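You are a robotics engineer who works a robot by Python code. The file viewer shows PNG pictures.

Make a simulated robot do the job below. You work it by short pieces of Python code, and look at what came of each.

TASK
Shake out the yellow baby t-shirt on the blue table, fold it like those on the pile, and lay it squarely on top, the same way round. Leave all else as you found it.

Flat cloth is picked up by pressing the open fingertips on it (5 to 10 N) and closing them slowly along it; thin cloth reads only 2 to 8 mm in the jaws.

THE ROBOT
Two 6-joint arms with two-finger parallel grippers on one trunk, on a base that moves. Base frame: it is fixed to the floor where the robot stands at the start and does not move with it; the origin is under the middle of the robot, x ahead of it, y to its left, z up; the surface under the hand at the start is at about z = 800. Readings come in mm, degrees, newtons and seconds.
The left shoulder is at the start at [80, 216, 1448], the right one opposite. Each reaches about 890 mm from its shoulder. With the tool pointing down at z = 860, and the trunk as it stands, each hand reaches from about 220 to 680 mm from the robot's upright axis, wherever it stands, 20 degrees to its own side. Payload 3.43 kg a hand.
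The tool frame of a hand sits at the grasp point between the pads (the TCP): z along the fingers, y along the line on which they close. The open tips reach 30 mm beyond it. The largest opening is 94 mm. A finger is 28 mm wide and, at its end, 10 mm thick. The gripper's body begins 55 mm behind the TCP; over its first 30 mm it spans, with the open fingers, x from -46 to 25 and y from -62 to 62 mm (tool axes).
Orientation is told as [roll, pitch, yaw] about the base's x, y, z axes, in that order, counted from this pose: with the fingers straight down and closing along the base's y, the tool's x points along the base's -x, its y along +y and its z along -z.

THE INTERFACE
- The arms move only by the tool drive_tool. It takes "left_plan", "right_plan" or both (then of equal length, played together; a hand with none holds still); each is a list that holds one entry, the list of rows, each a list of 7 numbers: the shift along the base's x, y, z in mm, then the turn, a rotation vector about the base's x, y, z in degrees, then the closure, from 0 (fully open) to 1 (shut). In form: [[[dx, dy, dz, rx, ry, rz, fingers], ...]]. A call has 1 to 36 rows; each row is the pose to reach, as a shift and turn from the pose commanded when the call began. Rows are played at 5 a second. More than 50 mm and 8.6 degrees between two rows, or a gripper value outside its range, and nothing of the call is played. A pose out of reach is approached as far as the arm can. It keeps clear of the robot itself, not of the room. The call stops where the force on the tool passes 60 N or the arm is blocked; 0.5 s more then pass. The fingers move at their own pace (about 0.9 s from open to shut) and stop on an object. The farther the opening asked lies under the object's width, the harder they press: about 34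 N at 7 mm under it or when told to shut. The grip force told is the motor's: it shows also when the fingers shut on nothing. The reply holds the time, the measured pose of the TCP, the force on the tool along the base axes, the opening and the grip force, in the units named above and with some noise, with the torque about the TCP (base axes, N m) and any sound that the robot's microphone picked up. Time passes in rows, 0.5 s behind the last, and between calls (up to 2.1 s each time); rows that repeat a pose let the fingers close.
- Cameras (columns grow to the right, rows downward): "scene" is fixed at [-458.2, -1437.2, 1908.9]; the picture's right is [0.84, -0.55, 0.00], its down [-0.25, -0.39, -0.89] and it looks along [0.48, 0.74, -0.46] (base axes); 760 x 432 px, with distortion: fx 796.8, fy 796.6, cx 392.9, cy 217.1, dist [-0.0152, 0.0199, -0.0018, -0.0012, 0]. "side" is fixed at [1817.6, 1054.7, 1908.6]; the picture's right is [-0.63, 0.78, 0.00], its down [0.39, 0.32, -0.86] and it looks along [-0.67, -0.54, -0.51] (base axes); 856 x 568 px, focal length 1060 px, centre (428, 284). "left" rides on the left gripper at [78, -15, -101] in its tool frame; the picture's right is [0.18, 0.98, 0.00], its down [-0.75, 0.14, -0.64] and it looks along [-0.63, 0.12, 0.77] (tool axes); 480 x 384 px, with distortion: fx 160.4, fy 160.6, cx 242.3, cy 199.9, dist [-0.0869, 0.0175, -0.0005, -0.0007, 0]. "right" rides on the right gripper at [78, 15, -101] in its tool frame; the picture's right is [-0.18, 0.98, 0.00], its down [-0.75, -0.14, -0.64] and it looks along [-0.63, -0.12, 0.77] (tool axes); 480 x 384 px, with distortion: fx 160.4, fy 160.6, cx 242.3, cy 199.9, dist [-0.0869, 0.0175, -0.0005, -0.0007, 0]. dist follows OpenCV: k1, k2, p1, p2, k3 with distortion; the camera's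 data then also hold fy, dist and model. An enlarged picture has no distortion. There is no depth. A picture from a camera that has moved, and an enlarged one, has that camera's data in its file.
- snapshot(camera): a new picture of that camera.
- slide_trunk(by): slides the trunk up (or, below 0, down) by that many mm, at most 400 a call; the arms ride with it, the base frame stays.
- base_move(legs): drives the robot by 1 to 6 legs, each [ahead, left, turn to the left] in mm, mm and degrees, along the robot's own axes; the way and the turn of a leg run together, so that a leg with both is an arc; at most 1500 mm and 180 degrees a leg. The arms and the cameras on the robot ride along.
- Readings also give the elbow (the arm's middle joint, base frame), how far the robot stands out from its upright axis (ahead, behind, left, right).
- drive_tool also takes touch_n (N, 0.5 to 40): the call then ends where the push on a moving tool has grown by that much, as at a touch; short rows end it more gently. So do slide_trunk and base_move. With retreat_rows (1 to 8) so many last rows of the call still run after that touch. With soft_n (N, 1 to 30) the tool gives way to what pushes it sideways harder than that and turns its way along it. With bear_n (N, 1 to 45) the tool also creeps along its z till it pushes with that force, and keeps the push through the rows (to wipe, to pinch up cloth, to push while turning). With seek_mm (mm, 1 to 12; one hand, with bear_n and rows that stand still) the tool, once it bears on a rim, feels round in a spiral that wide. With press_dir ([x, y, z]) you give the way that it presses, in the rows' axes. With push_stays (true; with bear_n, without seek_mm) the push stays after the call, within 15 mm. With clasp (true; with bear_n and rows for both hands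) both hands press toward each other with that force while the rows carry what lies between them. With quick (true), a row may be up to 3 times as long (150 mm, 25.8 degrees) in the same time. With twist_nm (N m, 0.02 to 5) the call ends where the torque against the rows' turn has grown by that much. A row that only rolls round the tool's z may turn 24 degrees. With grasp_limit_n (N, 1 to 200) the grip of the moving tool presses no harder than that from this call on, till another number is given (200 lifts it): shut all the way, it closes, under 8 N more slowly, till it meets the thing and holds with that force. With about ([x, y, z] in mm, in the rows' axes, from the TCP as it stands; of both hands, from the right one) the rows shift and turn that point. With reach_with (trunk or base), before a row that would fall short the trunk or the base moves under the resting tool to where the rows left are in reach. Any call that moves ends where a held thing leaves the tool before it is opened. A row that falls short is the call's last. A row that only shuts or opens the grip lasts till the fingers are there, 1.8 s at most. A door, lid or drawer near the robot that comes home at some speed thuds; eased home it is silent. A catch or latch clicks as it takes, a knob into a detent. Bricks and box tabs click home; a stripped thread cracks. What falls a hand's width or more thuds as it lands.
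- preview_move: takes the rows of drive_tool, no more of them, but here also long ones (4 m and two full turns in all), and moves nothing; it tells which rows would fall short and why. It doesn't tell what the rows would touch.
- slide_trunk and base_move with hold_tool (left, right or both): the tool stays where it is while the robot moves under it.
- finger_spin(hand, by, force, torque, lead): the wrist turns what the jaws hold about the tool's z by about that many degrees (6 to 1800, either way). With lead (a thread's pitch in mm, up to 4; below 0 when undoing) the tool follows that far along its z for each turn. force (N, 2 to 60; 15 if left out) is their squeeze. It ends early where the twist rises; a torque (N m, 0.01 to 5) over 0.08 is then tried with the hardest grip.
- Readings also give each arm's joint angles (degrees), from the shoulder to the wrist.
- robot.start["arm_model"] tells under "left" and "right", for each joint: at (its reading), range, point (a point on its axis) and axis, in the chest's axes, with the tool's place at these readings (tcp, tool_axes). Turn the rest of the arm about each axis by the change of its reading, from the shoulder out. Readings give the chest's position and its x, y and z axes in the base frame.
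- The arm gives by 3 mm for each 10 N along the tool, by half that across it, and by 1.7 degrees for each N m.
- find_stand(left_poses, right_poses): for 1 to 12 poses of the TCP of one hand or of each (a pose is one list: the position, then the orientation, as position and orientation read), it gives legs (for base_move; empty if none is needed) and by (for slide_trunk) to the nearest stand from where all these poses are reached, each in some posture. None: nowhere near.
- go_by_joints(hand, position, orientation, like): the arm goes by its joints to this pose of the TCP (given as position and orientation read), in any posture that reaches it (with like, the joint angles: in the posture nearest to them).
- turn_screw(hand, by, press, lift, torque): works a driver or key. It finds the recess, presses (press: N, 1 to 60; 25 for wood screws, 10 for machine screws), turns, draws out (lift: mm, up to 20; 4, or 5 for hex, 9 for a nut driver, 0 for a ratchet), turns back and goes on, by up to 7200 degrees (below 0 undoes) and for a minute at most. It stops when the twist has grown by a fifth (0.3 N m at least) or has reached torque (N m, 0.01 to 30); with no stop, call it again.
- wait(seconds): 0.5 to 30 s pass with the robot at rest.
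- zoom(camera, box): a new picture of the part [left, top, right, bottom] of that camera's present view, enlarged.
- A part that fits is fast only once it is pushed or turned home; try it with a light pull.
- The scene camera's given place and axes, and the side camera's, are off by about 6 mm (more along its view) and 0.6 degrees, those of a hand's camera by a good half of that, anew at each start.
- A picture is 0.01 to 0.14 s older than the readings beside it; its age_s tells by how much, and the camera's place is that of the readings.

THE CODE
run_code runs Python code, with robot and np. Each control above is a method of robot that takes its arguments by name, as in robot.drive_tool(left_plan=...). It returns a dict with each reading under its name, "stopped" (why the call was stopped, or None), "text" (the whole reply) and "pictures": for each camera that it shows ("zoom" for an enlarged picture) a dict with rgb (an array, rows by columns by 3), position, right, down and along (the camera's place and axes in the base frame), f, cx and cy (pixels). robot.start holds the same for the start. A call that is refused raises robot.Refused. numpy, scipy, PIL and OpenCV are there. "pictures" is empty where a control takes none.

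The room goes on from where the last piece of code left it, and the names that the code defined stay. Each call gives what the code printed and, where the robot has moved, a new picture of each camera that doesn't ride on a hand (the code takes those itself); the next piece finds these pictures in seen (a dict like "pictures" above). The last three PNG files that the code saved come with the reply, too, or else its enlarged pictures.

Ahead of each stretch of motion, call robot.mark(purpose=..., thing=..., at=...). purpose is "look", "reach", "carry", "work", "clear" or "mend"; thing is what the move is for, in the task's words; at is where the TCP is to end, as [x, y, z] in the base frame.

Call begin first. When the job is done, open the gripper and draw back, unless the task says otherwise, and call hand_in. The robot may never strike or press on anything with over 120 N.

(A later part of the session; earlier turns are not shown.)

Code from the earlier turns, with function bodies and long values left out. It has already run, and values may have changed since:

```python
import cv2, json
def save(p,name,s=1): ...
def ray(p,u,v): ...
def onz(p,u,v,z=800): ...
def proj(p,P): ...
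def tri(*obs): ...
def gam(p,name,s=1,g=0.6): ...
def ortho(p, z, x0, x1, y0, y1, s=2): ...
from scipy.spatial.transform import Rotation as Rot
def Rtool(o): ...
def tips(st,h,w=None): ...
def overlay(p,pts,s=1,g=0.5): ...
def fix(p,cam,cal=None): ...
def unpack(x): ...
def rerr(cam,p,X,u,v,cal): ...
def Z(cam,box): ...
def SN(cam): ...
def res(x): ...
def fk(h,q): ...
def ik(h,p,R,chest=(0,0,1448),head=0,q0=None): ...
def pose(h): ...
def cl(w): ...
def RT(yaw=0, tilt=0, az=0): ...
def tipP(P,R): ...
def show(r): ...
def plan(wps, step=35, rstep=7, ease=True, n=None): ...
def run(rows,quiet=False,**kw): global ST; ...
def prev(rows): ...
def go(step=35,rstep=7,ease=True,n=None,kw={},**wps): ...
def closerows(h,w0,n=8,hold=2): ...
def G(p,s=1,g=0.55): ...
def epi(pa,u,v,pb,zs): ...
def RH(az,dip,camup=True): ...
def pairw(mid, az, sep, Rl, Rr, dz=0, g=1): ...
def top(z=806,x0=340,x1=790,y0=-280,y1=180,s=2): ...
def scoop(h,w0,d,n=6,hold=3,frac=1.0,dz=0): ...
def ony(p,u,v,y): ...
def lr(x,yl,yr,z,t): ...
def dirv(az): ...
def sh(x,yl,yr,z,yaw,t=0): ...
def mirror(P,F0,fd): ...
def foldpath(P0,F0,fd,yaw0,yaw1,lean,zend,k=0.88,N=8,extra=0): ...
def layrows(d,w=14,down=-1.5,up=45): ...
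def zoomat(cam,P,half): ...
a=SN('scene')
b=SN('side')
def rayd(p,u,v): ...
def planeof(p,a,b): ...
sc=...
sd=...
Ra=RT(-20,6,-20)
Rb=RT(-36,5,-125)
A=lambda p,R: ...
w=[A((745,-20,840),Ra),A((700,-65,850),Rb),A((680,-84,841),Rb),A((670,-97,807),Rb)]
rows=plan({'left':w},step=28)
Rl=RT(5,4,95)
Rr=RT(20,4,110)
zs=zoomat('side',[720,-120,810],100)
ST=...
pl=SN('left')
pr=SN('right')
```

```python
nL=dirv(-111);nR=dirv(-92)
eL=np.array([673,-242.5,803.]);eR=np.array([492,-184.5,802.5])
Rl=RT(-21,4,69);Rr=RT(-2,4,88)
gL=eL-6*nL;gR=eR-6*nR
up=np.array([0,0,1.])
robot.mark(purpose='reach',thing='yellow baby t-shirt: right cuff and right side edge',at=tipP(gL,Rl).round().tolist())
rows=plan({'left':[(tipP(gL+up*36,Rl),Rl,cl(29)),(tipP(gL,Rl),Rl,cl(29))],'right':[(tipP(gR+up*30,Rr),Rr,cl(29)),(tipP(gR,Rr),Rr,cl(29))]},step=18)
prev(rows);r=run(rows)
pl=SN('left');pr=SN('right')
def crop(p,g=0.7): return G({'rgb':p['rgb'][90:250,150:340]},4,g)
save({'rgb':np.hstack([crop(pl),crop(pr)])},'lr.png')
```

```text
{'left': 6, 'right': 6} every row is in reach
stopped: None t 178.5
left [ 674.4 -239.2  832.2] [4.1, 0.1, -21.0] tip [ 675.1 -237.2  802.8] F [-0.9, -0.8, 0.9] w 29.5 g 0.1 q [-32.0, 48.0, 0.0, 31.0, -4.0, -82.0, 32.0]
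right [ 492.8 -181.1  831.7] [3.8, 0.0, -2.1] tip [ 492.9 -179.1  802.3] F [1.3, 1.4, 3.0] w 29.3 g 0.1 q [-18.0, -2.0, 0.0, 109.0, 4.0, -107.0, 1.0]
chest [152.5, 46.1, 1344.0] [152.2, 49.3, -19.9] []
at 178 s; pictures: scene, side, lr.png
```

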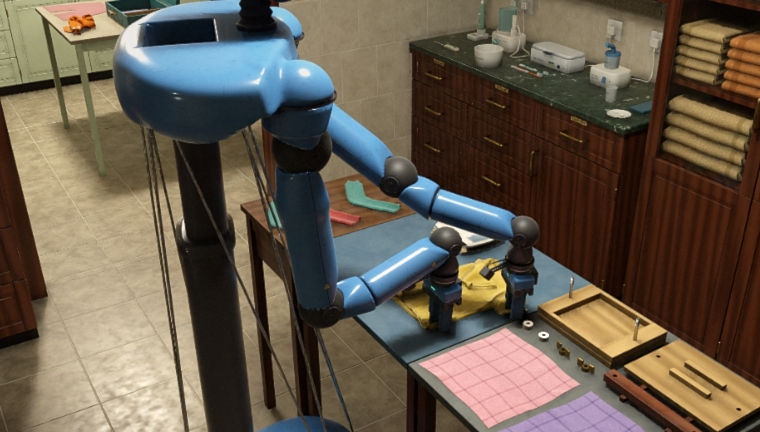

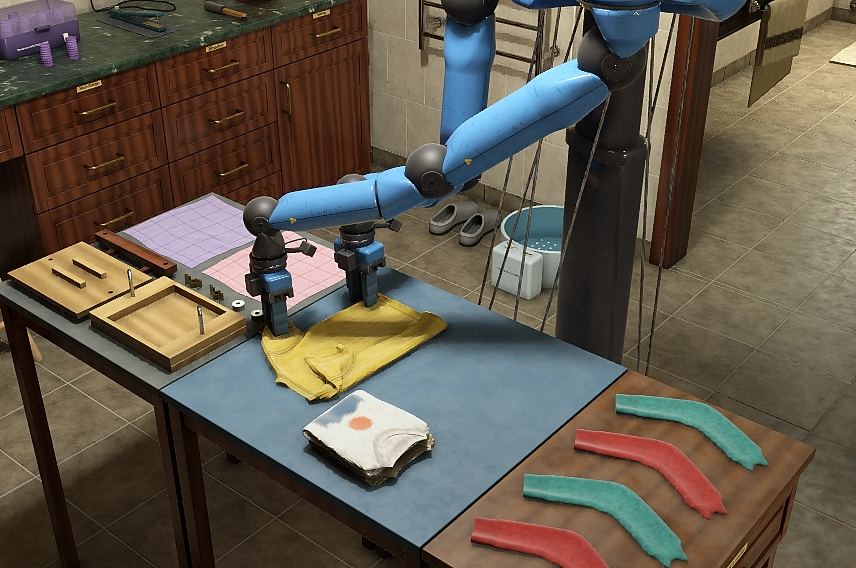

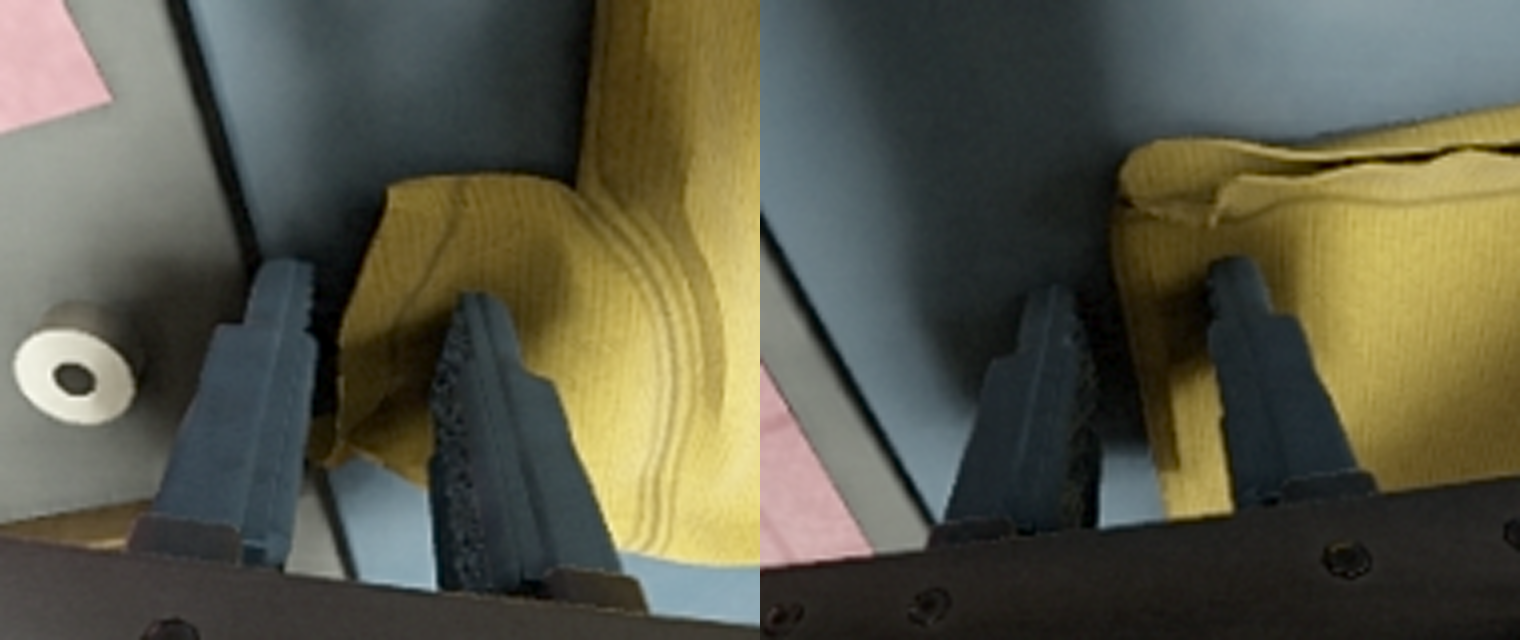

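```python
r=run({'left':scoop('left',29,-nL,n=5,frac=.9,dz=-0.5),'right':scoop('right',29,-nR,n=5,frac=.9)})
pl=SN('left');pr=SN('right')
save({'rgb':np.hstack([crop(pl),crop(pr)])},'lr.png')
zc=zoomat('scene',[600,-180,815],80);gam(zc,'zc.png',1,0.7)
```

```text
stopped: None t 180.2
left [ 677.6 -227.8  832.1] [4.1, 0.1, -21.0] tip [ 678.3 -225.8  802.7] F [-1.6, -1.5, 1.6] w 3.4 g 5.0 q [-31.0, 46.0, 0.0, 37.0, -4.0, -84.0, 31.0]
right [ 492.5 -169.8  832.1] [3.9, -0.1, -2.1] tip [ 492.6 -167.8  802.7] F [-0.4, -2.6, 3.9] w 2.3 g 34.3 q [-20.0, -2.0, 0.0, 109.0, 4.0, -106.0, 3.0]
chest [152.3, 45.9, 1343.9] [152.2, 49.3, -19.9] []
at 180 s; pictures: scene, side, lr.png, zc.png
```

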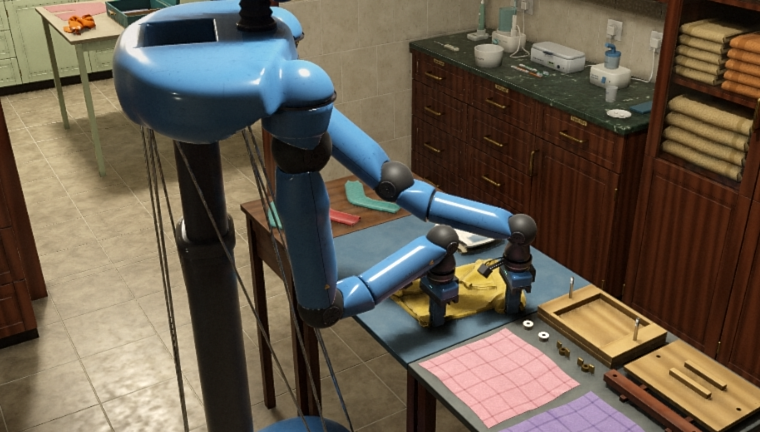

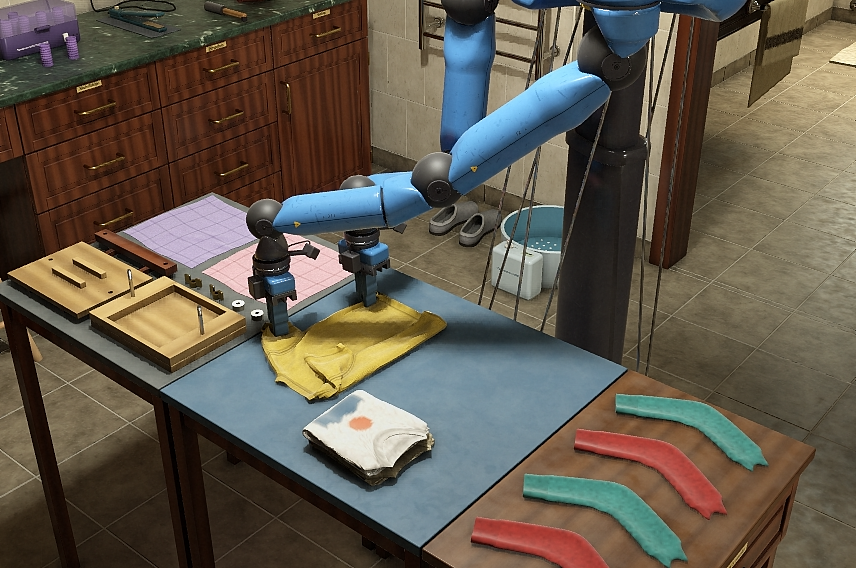

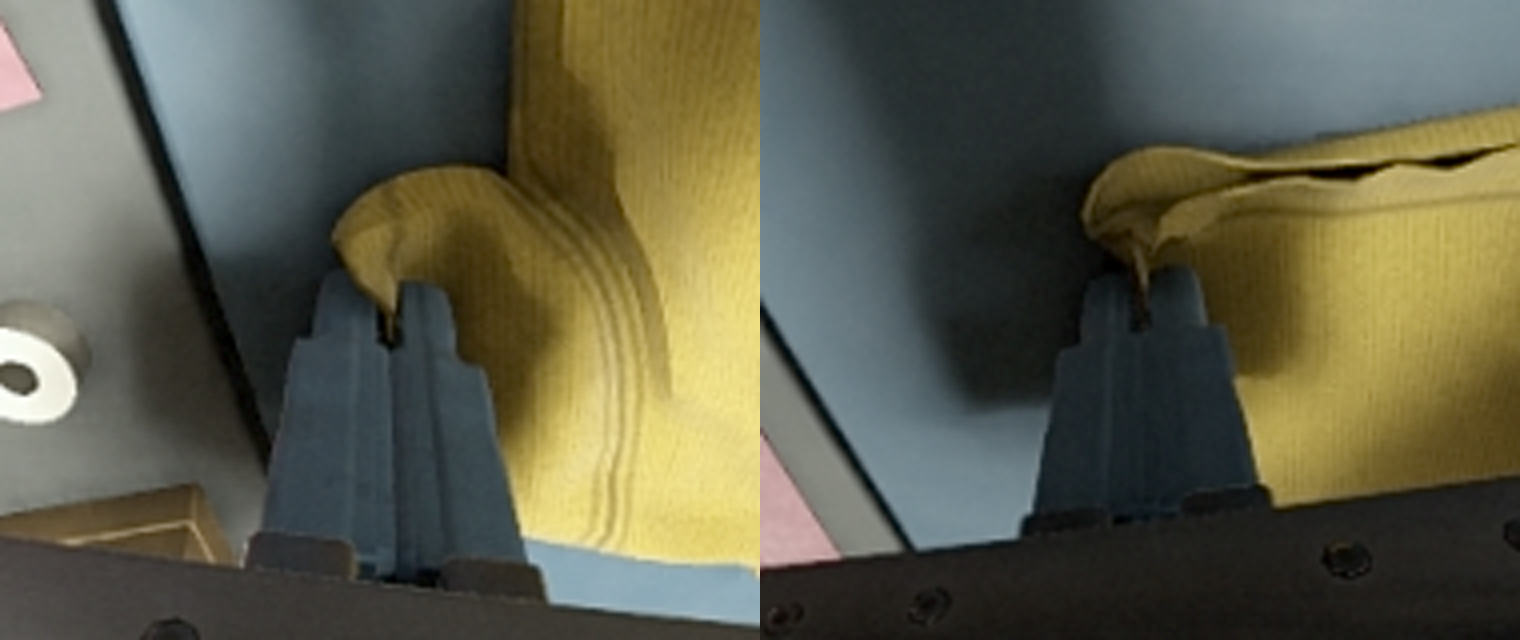

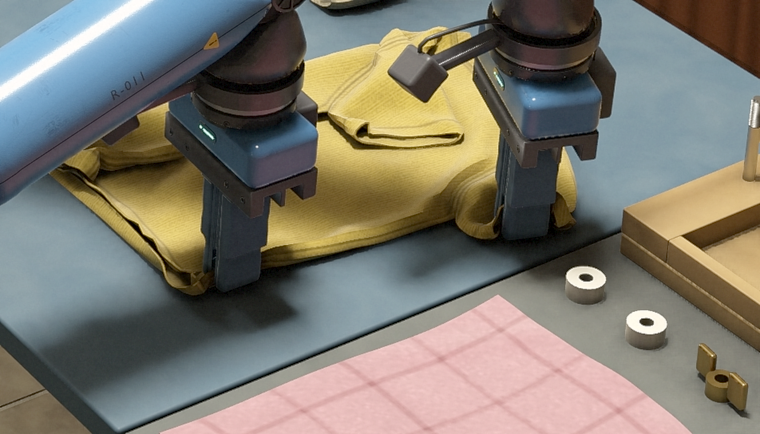

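```python
for v in ('F0','fd'): print(v,globals().get(v))
F0=np.array([465,-133.,803]);fd=dirv(-2.3)
PL=np.array([678.3,-225.8,802.7]);PR=np.array([492.6,-167.8,802.7])
def leanL(s):
    t=np.interp(s,[0,.2,1],[4,4,-12]);return (abs(t),(69+(107-69)*s) if t>0 else (69+(107-69)*s)-180)
def leanR(s):
    t=np.interp(s,[0,.2,1],[4,4,-14]);return (abs(t),88 if t>0 else -92)
wl=foldpath(PL,F0,fd,-21,16.5,leanL,817);wr=foldpath(PR,F0,fd,-2,-2,leanR,811)
for a_,b_ in zip(wl,wr): print((a_[0]+a_[1][:,2]*29.5).round(),(b_[0]+b_[1][:,2]*29.5).round())
rows=plan({'left':wl,'right':wr},step=24,rstep=5)
prev(rows)
```

```text
F0 None
fd [ 0.99880614 -0.04884977  0.        ]
[ 679. -219.  833.] [ 493. -165.  815.]
[ 679. -201.  859.] [ 493. -158.  826.]
[ 680. -174.  876.] [ 493. -147.  833.]
[ 682. -142.  884.] [ 494. -134.  836.]
[ 683. -110.  880.] [ 494. -121.  835.]
[684. -82. 866.] [ 495. -110.  830.]
[685. -64. 844.] [ 495. -103.  821.]
[685. -58. 817.] [ 495. -101.  811.]
{'left': 12, 'right': 12} every row is in reach
at 180 s; pictures: scene, side
```

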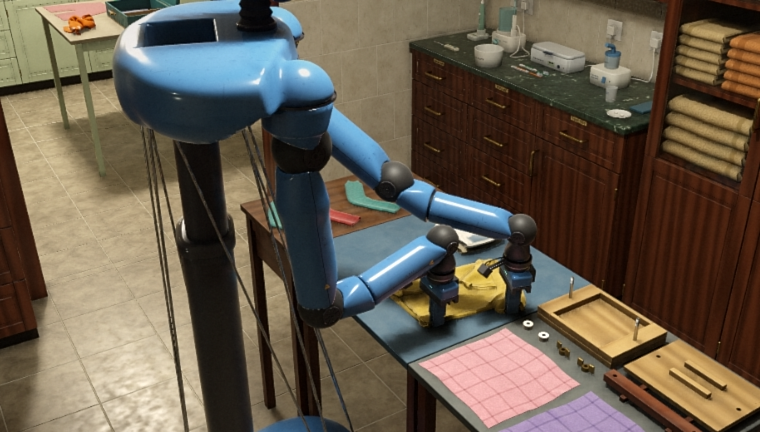

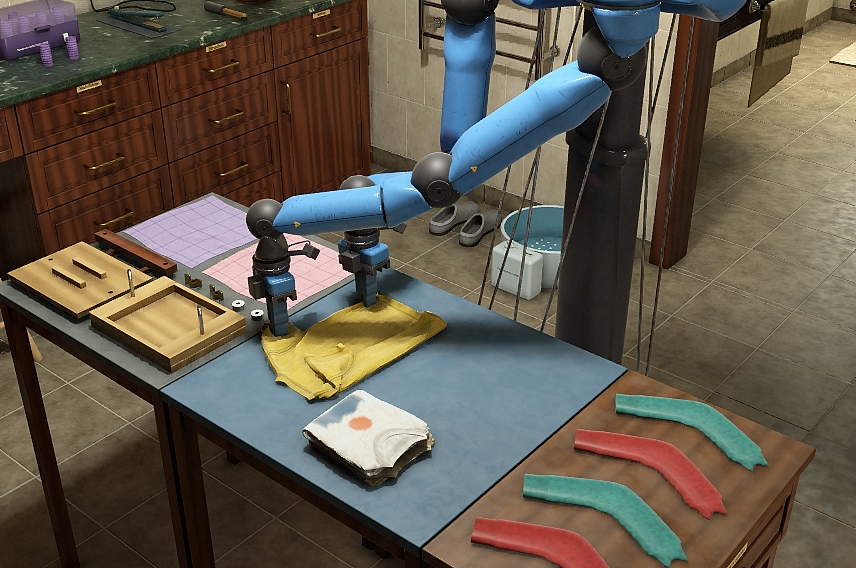

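```python
robot.mark(purpose='work',thing='yellow baby t-shirt: fold the right side over the back',at=wl[-1][0].round().tolist())
r=run(rows)
pl=SN('left');pr=SN('right')
save({'rgb':np.hstack([G(pl,2,0.8),G(pr,2,0.7)])},'lr.png')
zc=zoomat('scene',[630,-90,815],90);zs=zoomat('side',[650,-70,810],120)
save({'rgb':np.hstack([G(zs,1,.8),cv2.resize(G(zc,1,.7),(995,568))])},'z.png')
save({'rgb':np.hstack([G({'rgb':ortho(pl,808,440,830,-220,60,2)},1,0.8),G({'rgb':ortho(pr,808,440,830,-220,60,2)},1,0.7),G({'rgb':ortho(zc,806,440,830,-220,60,2)},1,0.7)])},'o.png')
```

```text
stopped: None t 183.1
left [683.7 -51.7 845. ] [-12.1, -0.2, 16.7] tip [685.6 -57.6 816.2] F [-1.4, -0.6, 1.1] w 3.4 g 4.2 q [-12.0, 13.0, 0.0, 91.0, 8.0, -96.0, 50.0]
right [495.9 -93.  839. ] [-13.9, 0.3, -2.0] tip [ 495.5 -100.1  810.4] F [-0.3, -1.2, 3.4] w 2.3 g 34.5 q [-42.0, 3.0, 0.0, 103.0, -14.0, -112.0, 20.0]
chest [152.8, 46.1, 1344.0] [152.2, 49.3, -19.9] []
at 183 s; pictures: scene, side, lr.png, z.png, o.png
```

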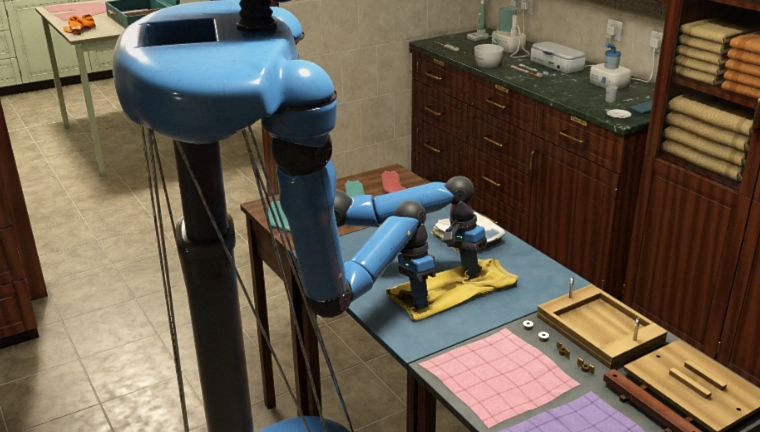

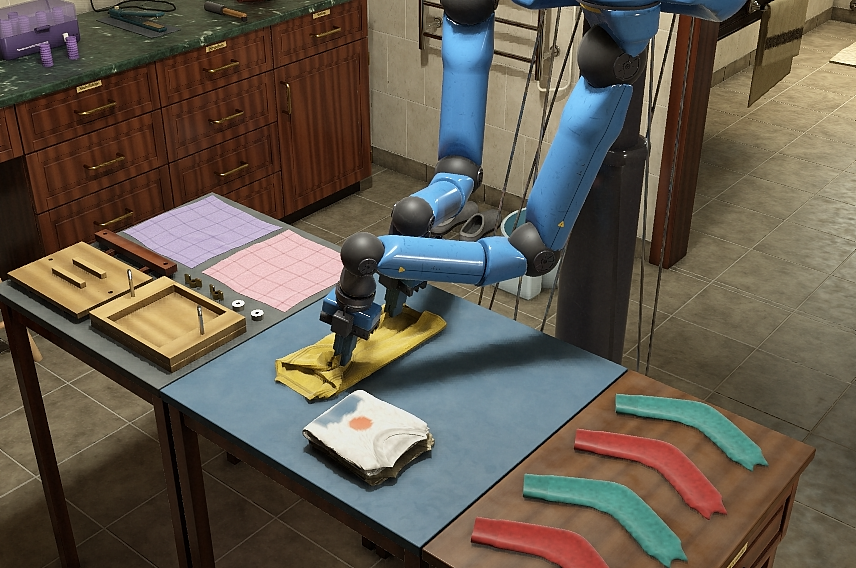

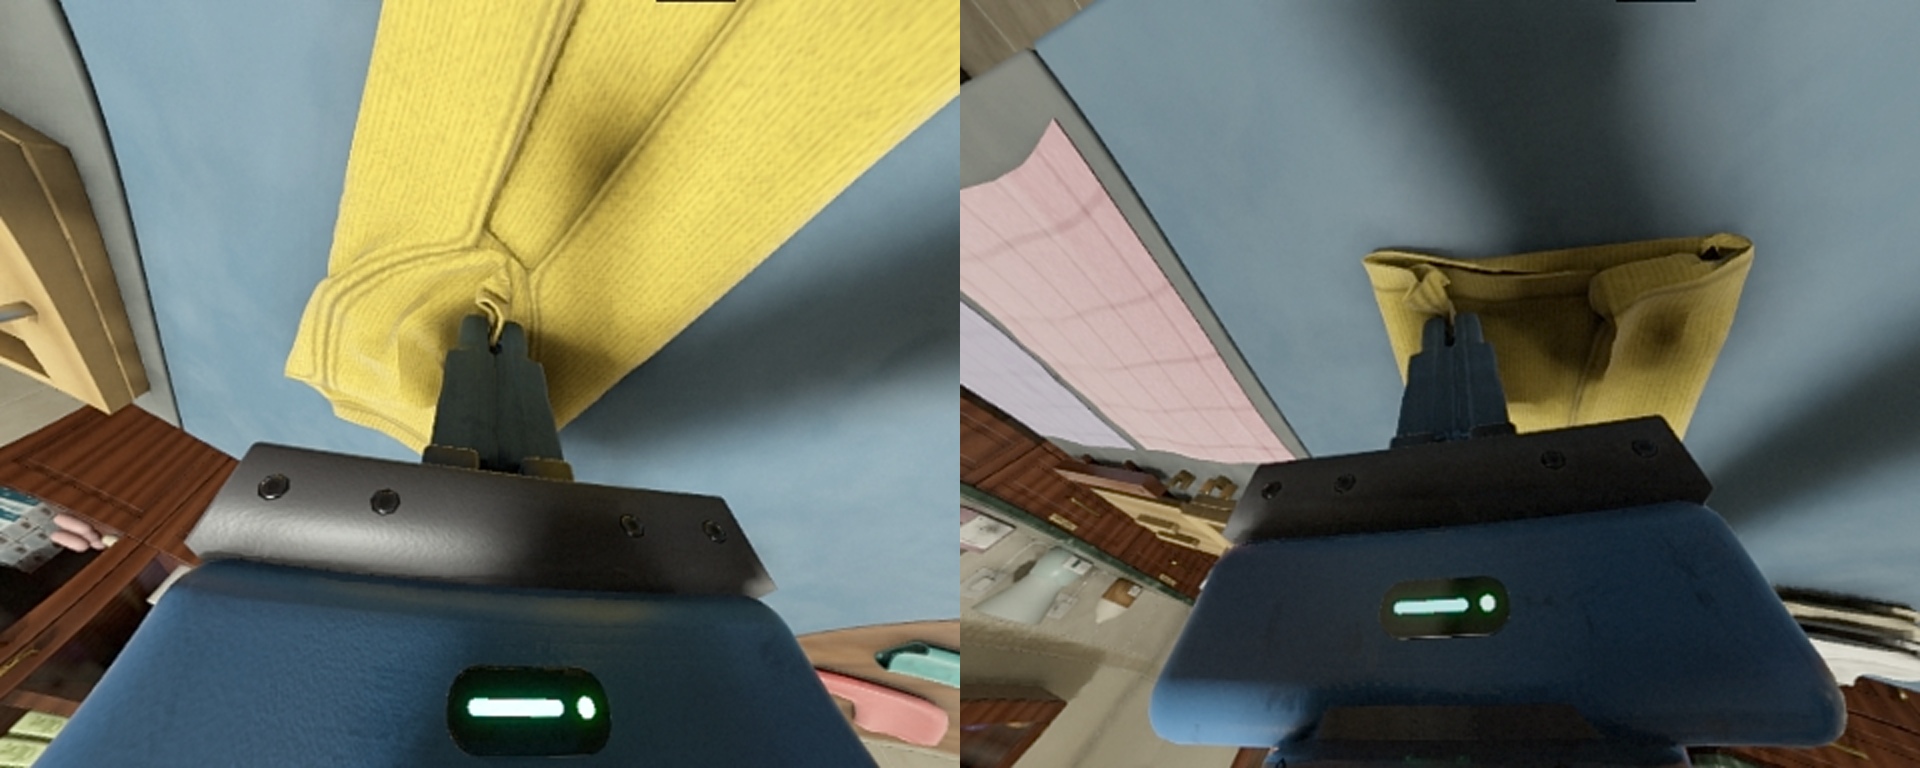

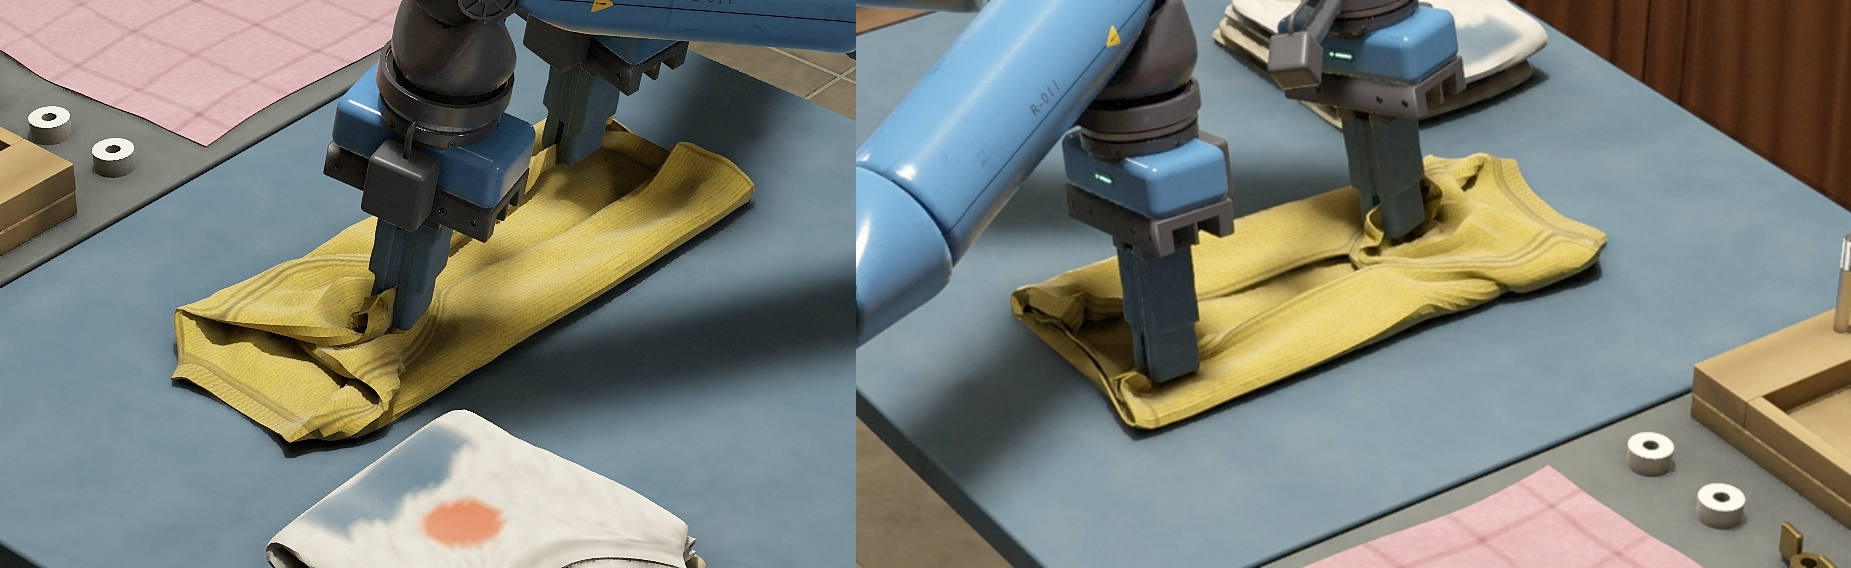

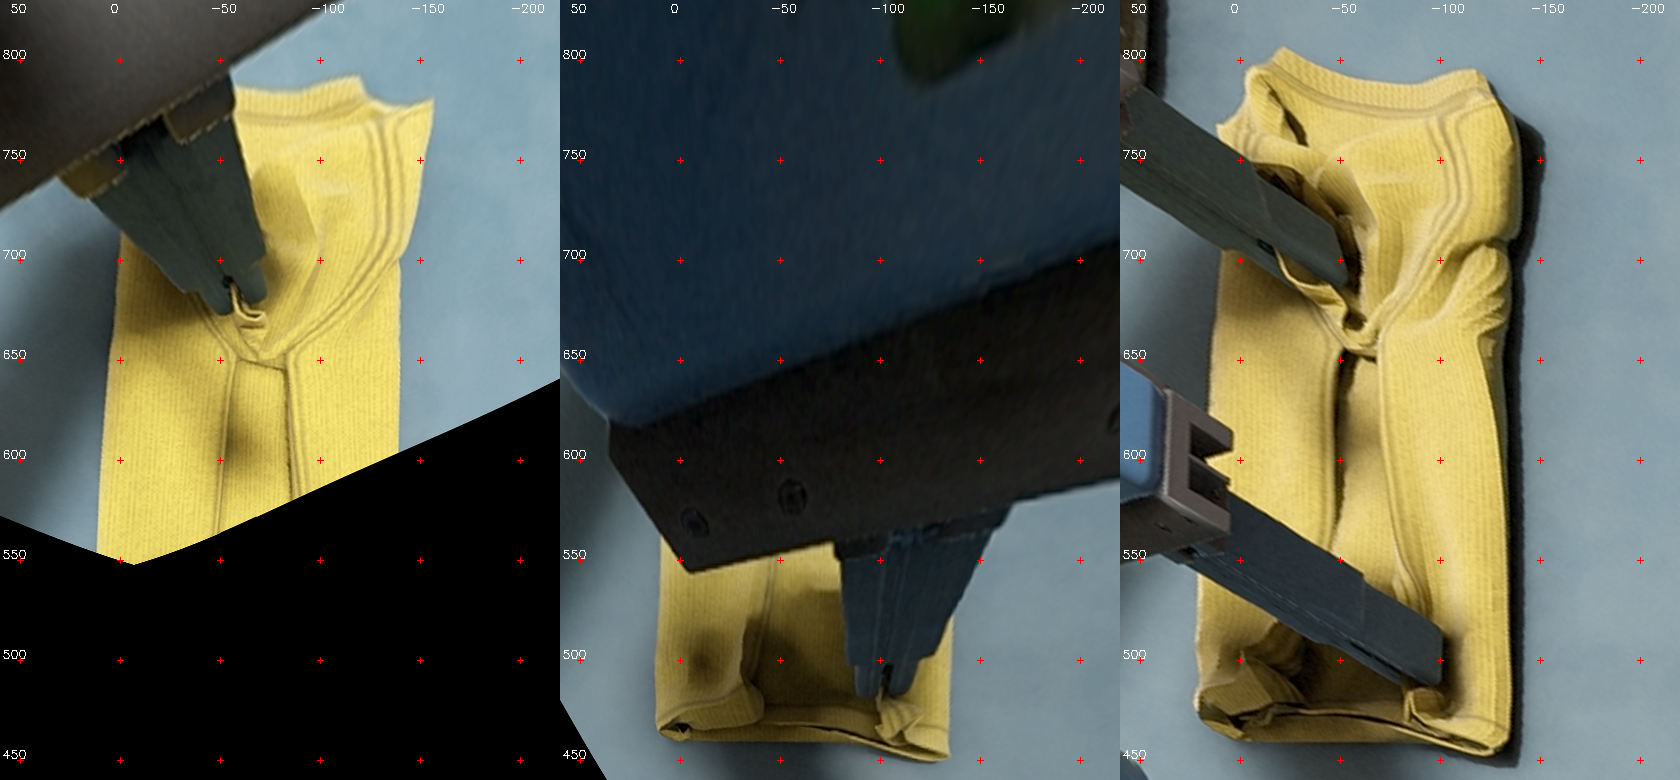

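```python
a_=layrows(dirv(106),down=-6,up=32);b_=layrows(dirv(88),down=-3,up=26)
b_[-2,4]=-2;b_[-1,4]=-6;b_[-1,3]=5
rows={'left':a_,'right':b_}
prev(rows)
robot.mark(purpose='work',thing='yellow baby t-shirt: let go of the right flap and stroke it flat',at=[679,-35,877])
r=run(rows)
def look(c=(630,-70,815),x0=440,x1=830,y0=-220,y1=60,z=808):
    global pl,pr,zc,zs
    pl=SN('left');pr=SN('right')
    save({'rgb':np.hstack([G(pl,2,0.8),G(pr,2,0.7)])},'lr.png')
    zc=zoomat('scene',c,90);zs=zoomat('side',c,120)
    save({'rgb':np.hstack([G(zs,1,.8),cv2.resize(G(zc,1,.7),(995,568))])},'z.png')
    save({'rgb':np.hstack([G({'rgb':ortho(p,z,x0,x1,y0,y1,1.7)},1,0.75) for p in (pl,pr,zc,zs)])},'o.png')
look()
```

```text
{'left': 8, 'right': 8} every row is in reach
stopped: None t 185.4
left [678.4 -34.7 877. ] [-12.1, -0.3, 16.7] tip [680.3 -40.6 848.2] F [-1.4, -0.7, -1.7] w 14.4 g 0.2 q [-11.0, 12.0, 0.0, 99.0, 8.0, -102.0, 50.0]
right [495.5 -75.9 865.5] [-8.7, -5.7, -2.3] tip [498.2 -80.5 836.5] F [-0.2, -0.1, -0.1] w 14.4 g 0.0 q [-43.0, 1.0, 0.0, 111.0, -11.0, -110.0, 22.0]
chest [152.3, 45.4, 1343.9] [152.1, 49.3, -19.9] []
at 185 s; pictures: scene, side, lr.png, z.png, o.png
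```

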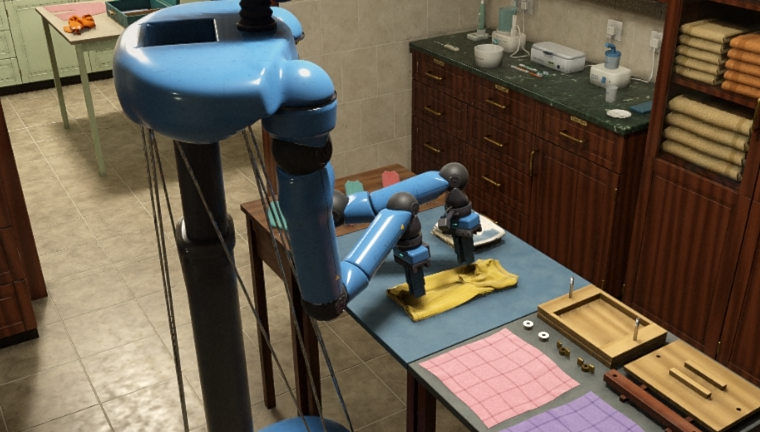

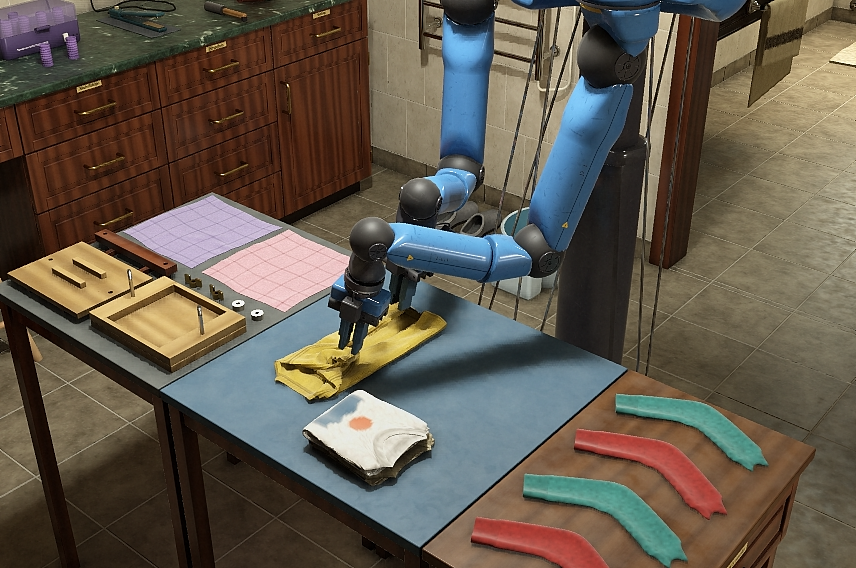

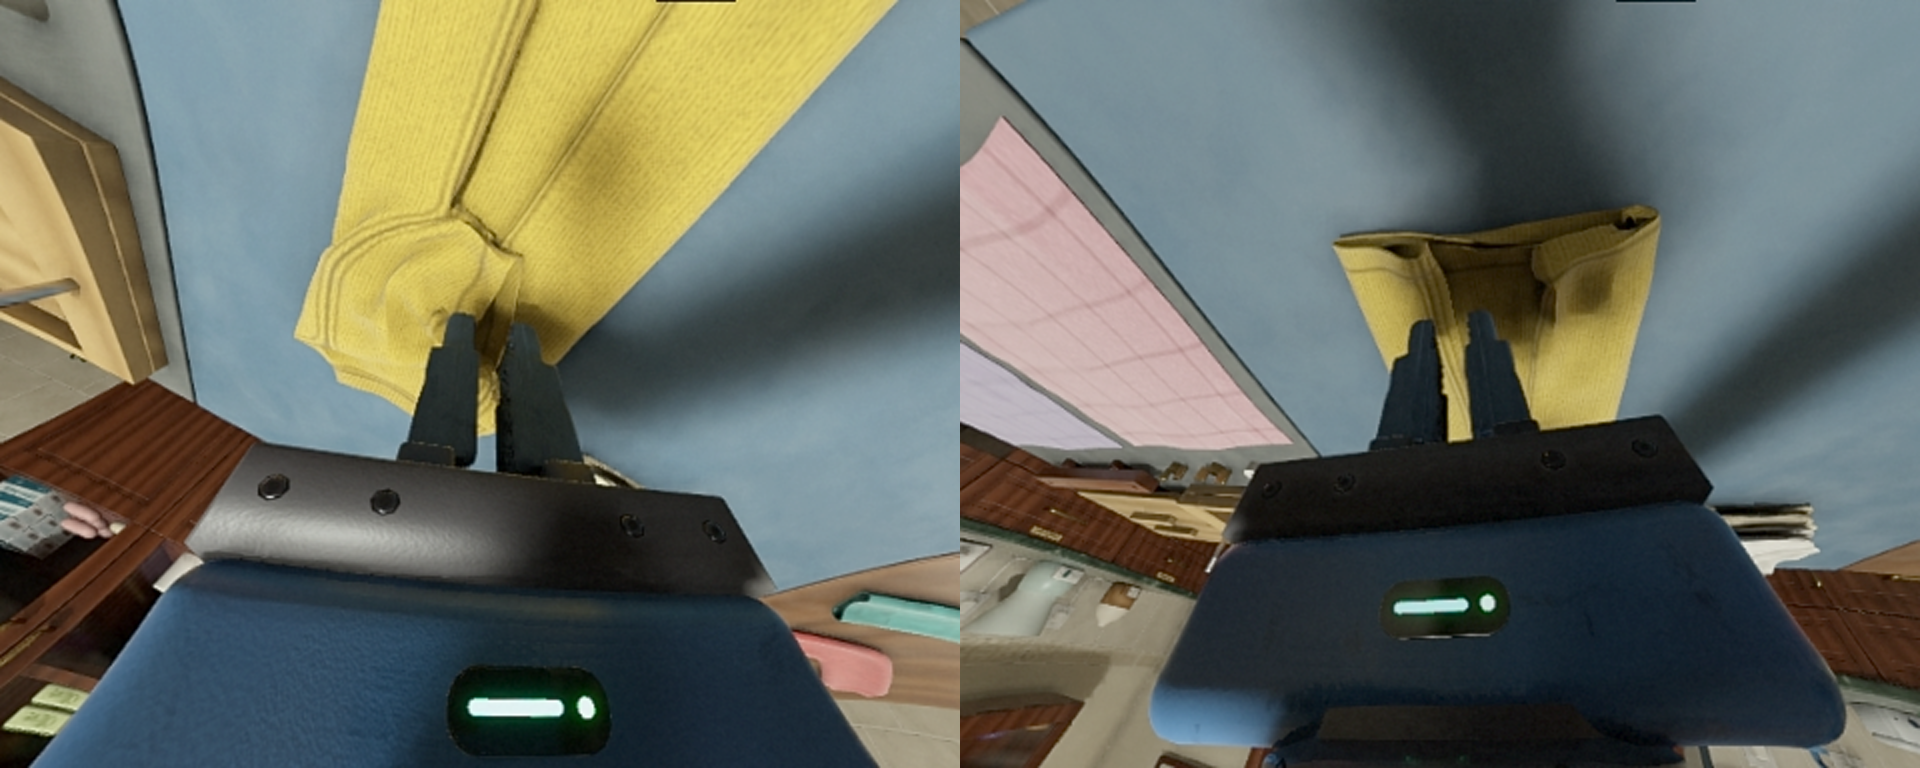

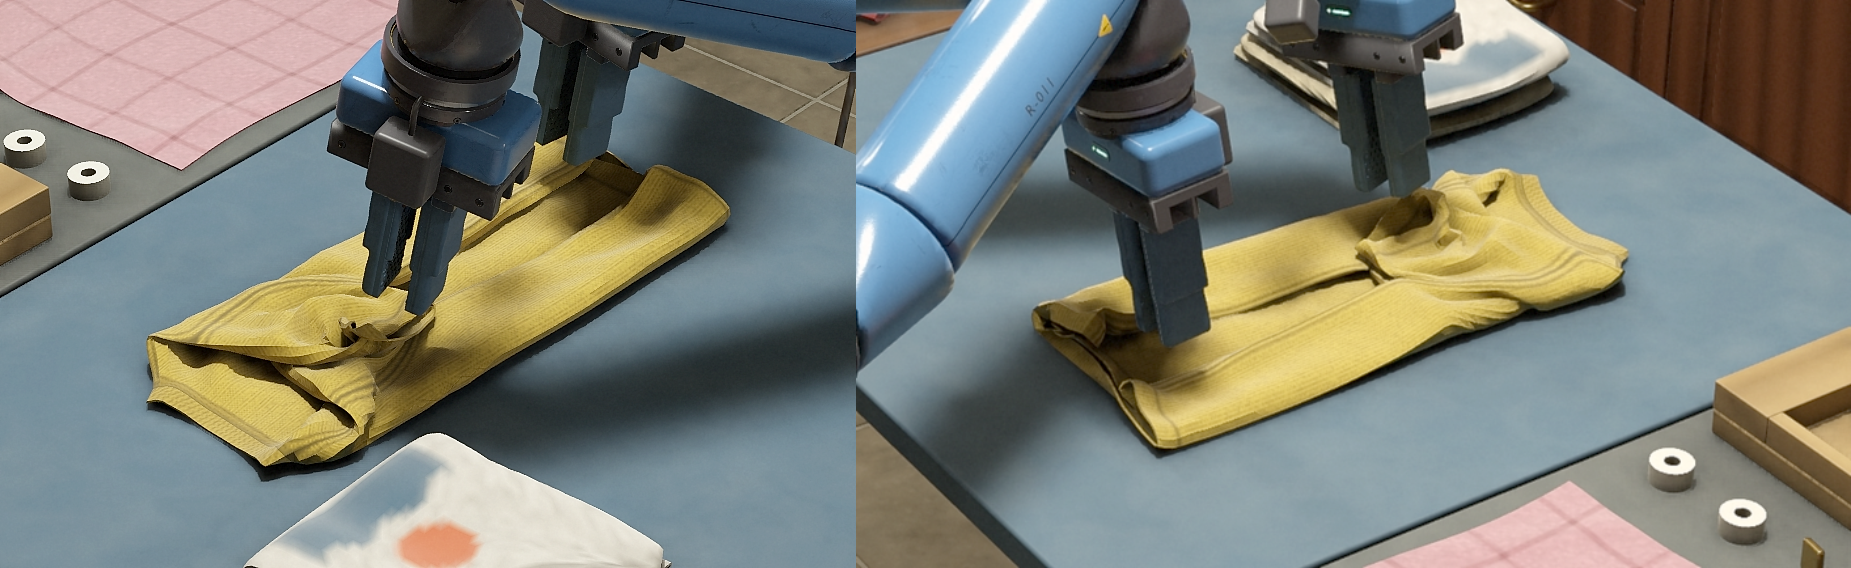

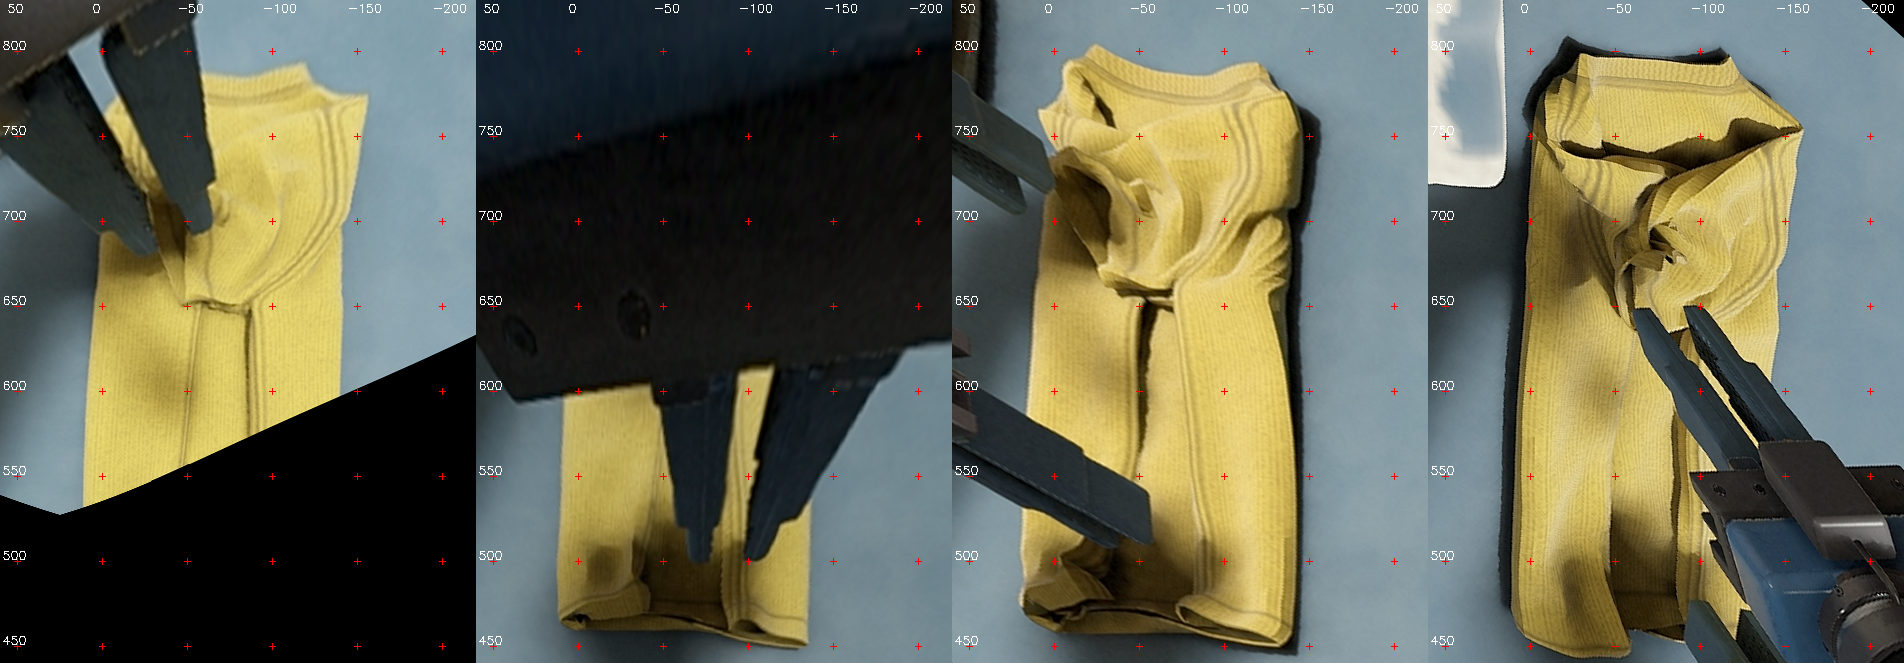

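```python
zs=zoomat('side',[725,-70,815],72); zc=zoomat('scene',[725,-70,815],62)
gam(zs,'zs.png',1,0.8); gam(zc,'zc.png',1,0.8)
gam({'rgb':pl['rgb'][80:240,130:310]},'l.png',5,1.3)
```

```text
at 185 s; pictures: zs.png, zc.png, l.png
```

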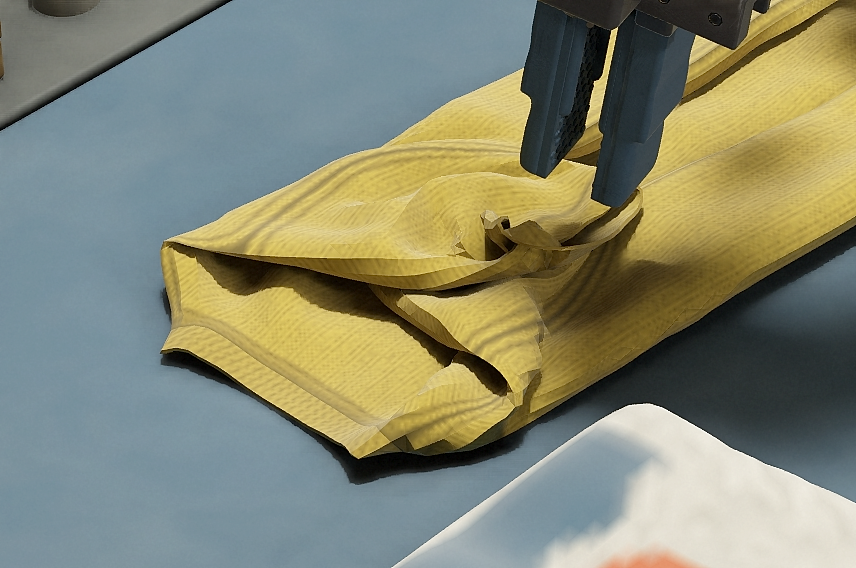

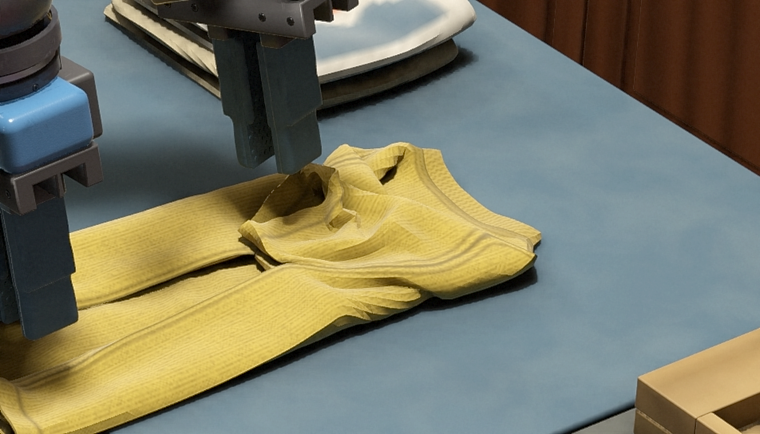

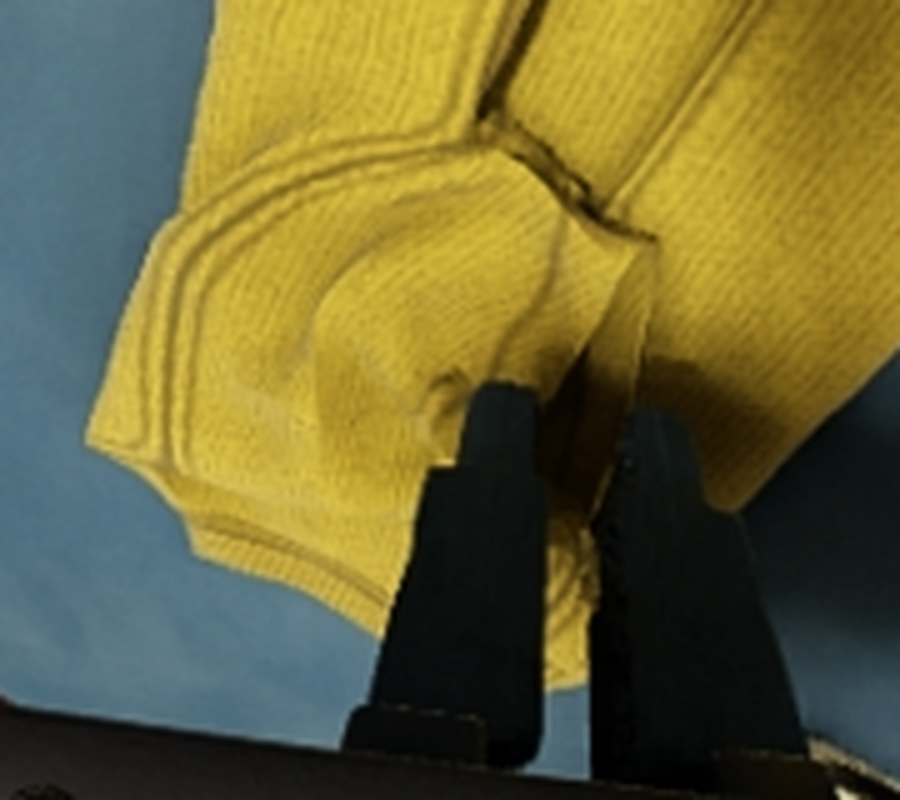

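```python
def rpy(R):
    R0=np.diag([-1,1,-1.]);return Rot.from_matrix(R@R0.T).as_euler('xyz',degrees=True).round(1).tolist()
def PS(p,R): return tipP(np.array(p,float),R).round(1).tolist()+rpy(R)
print(PS([680,-40,848],pose('left')[1]),ST['left_orientation'])
Lp=[PS([877,50,1000],RT(-170,25,-90)),PS([877,195,850],RT(-170,35,-90))]
Rp=[PS([767,50,1000],RT(0,0,-90)),PS([767,195,850],RT(0,5,-90))]
try:
    r_=robot.find_stand(left_poses=Lp,right_poses=Rp);print(r_['text'])
except Exception as e: print(e)
for yy in (200,300,420):
    try:
        r_=robot.find_stand(left_poses=[PS([870,yy+216,850],RT(0,0,0))],right_poses=[PS([870,yy-216,850],RT(0,0,0))]);print(yy,r_['text'])
    except Exception as e: print(e)
z1=Z('scene',[180,220,480,432]);gam(z1,'a.png',1,0.5)
```

```text
[678.1, -34.1, 876.8, -12.1, -0.3, 16.7] [-12.1, -0.3, 16.7]
legs: None
by: None
200 legs: None
by: None
300 legs: None
by: None
420 legs: None
by: None
at 185 s; pictures: scene, side, a.png
```

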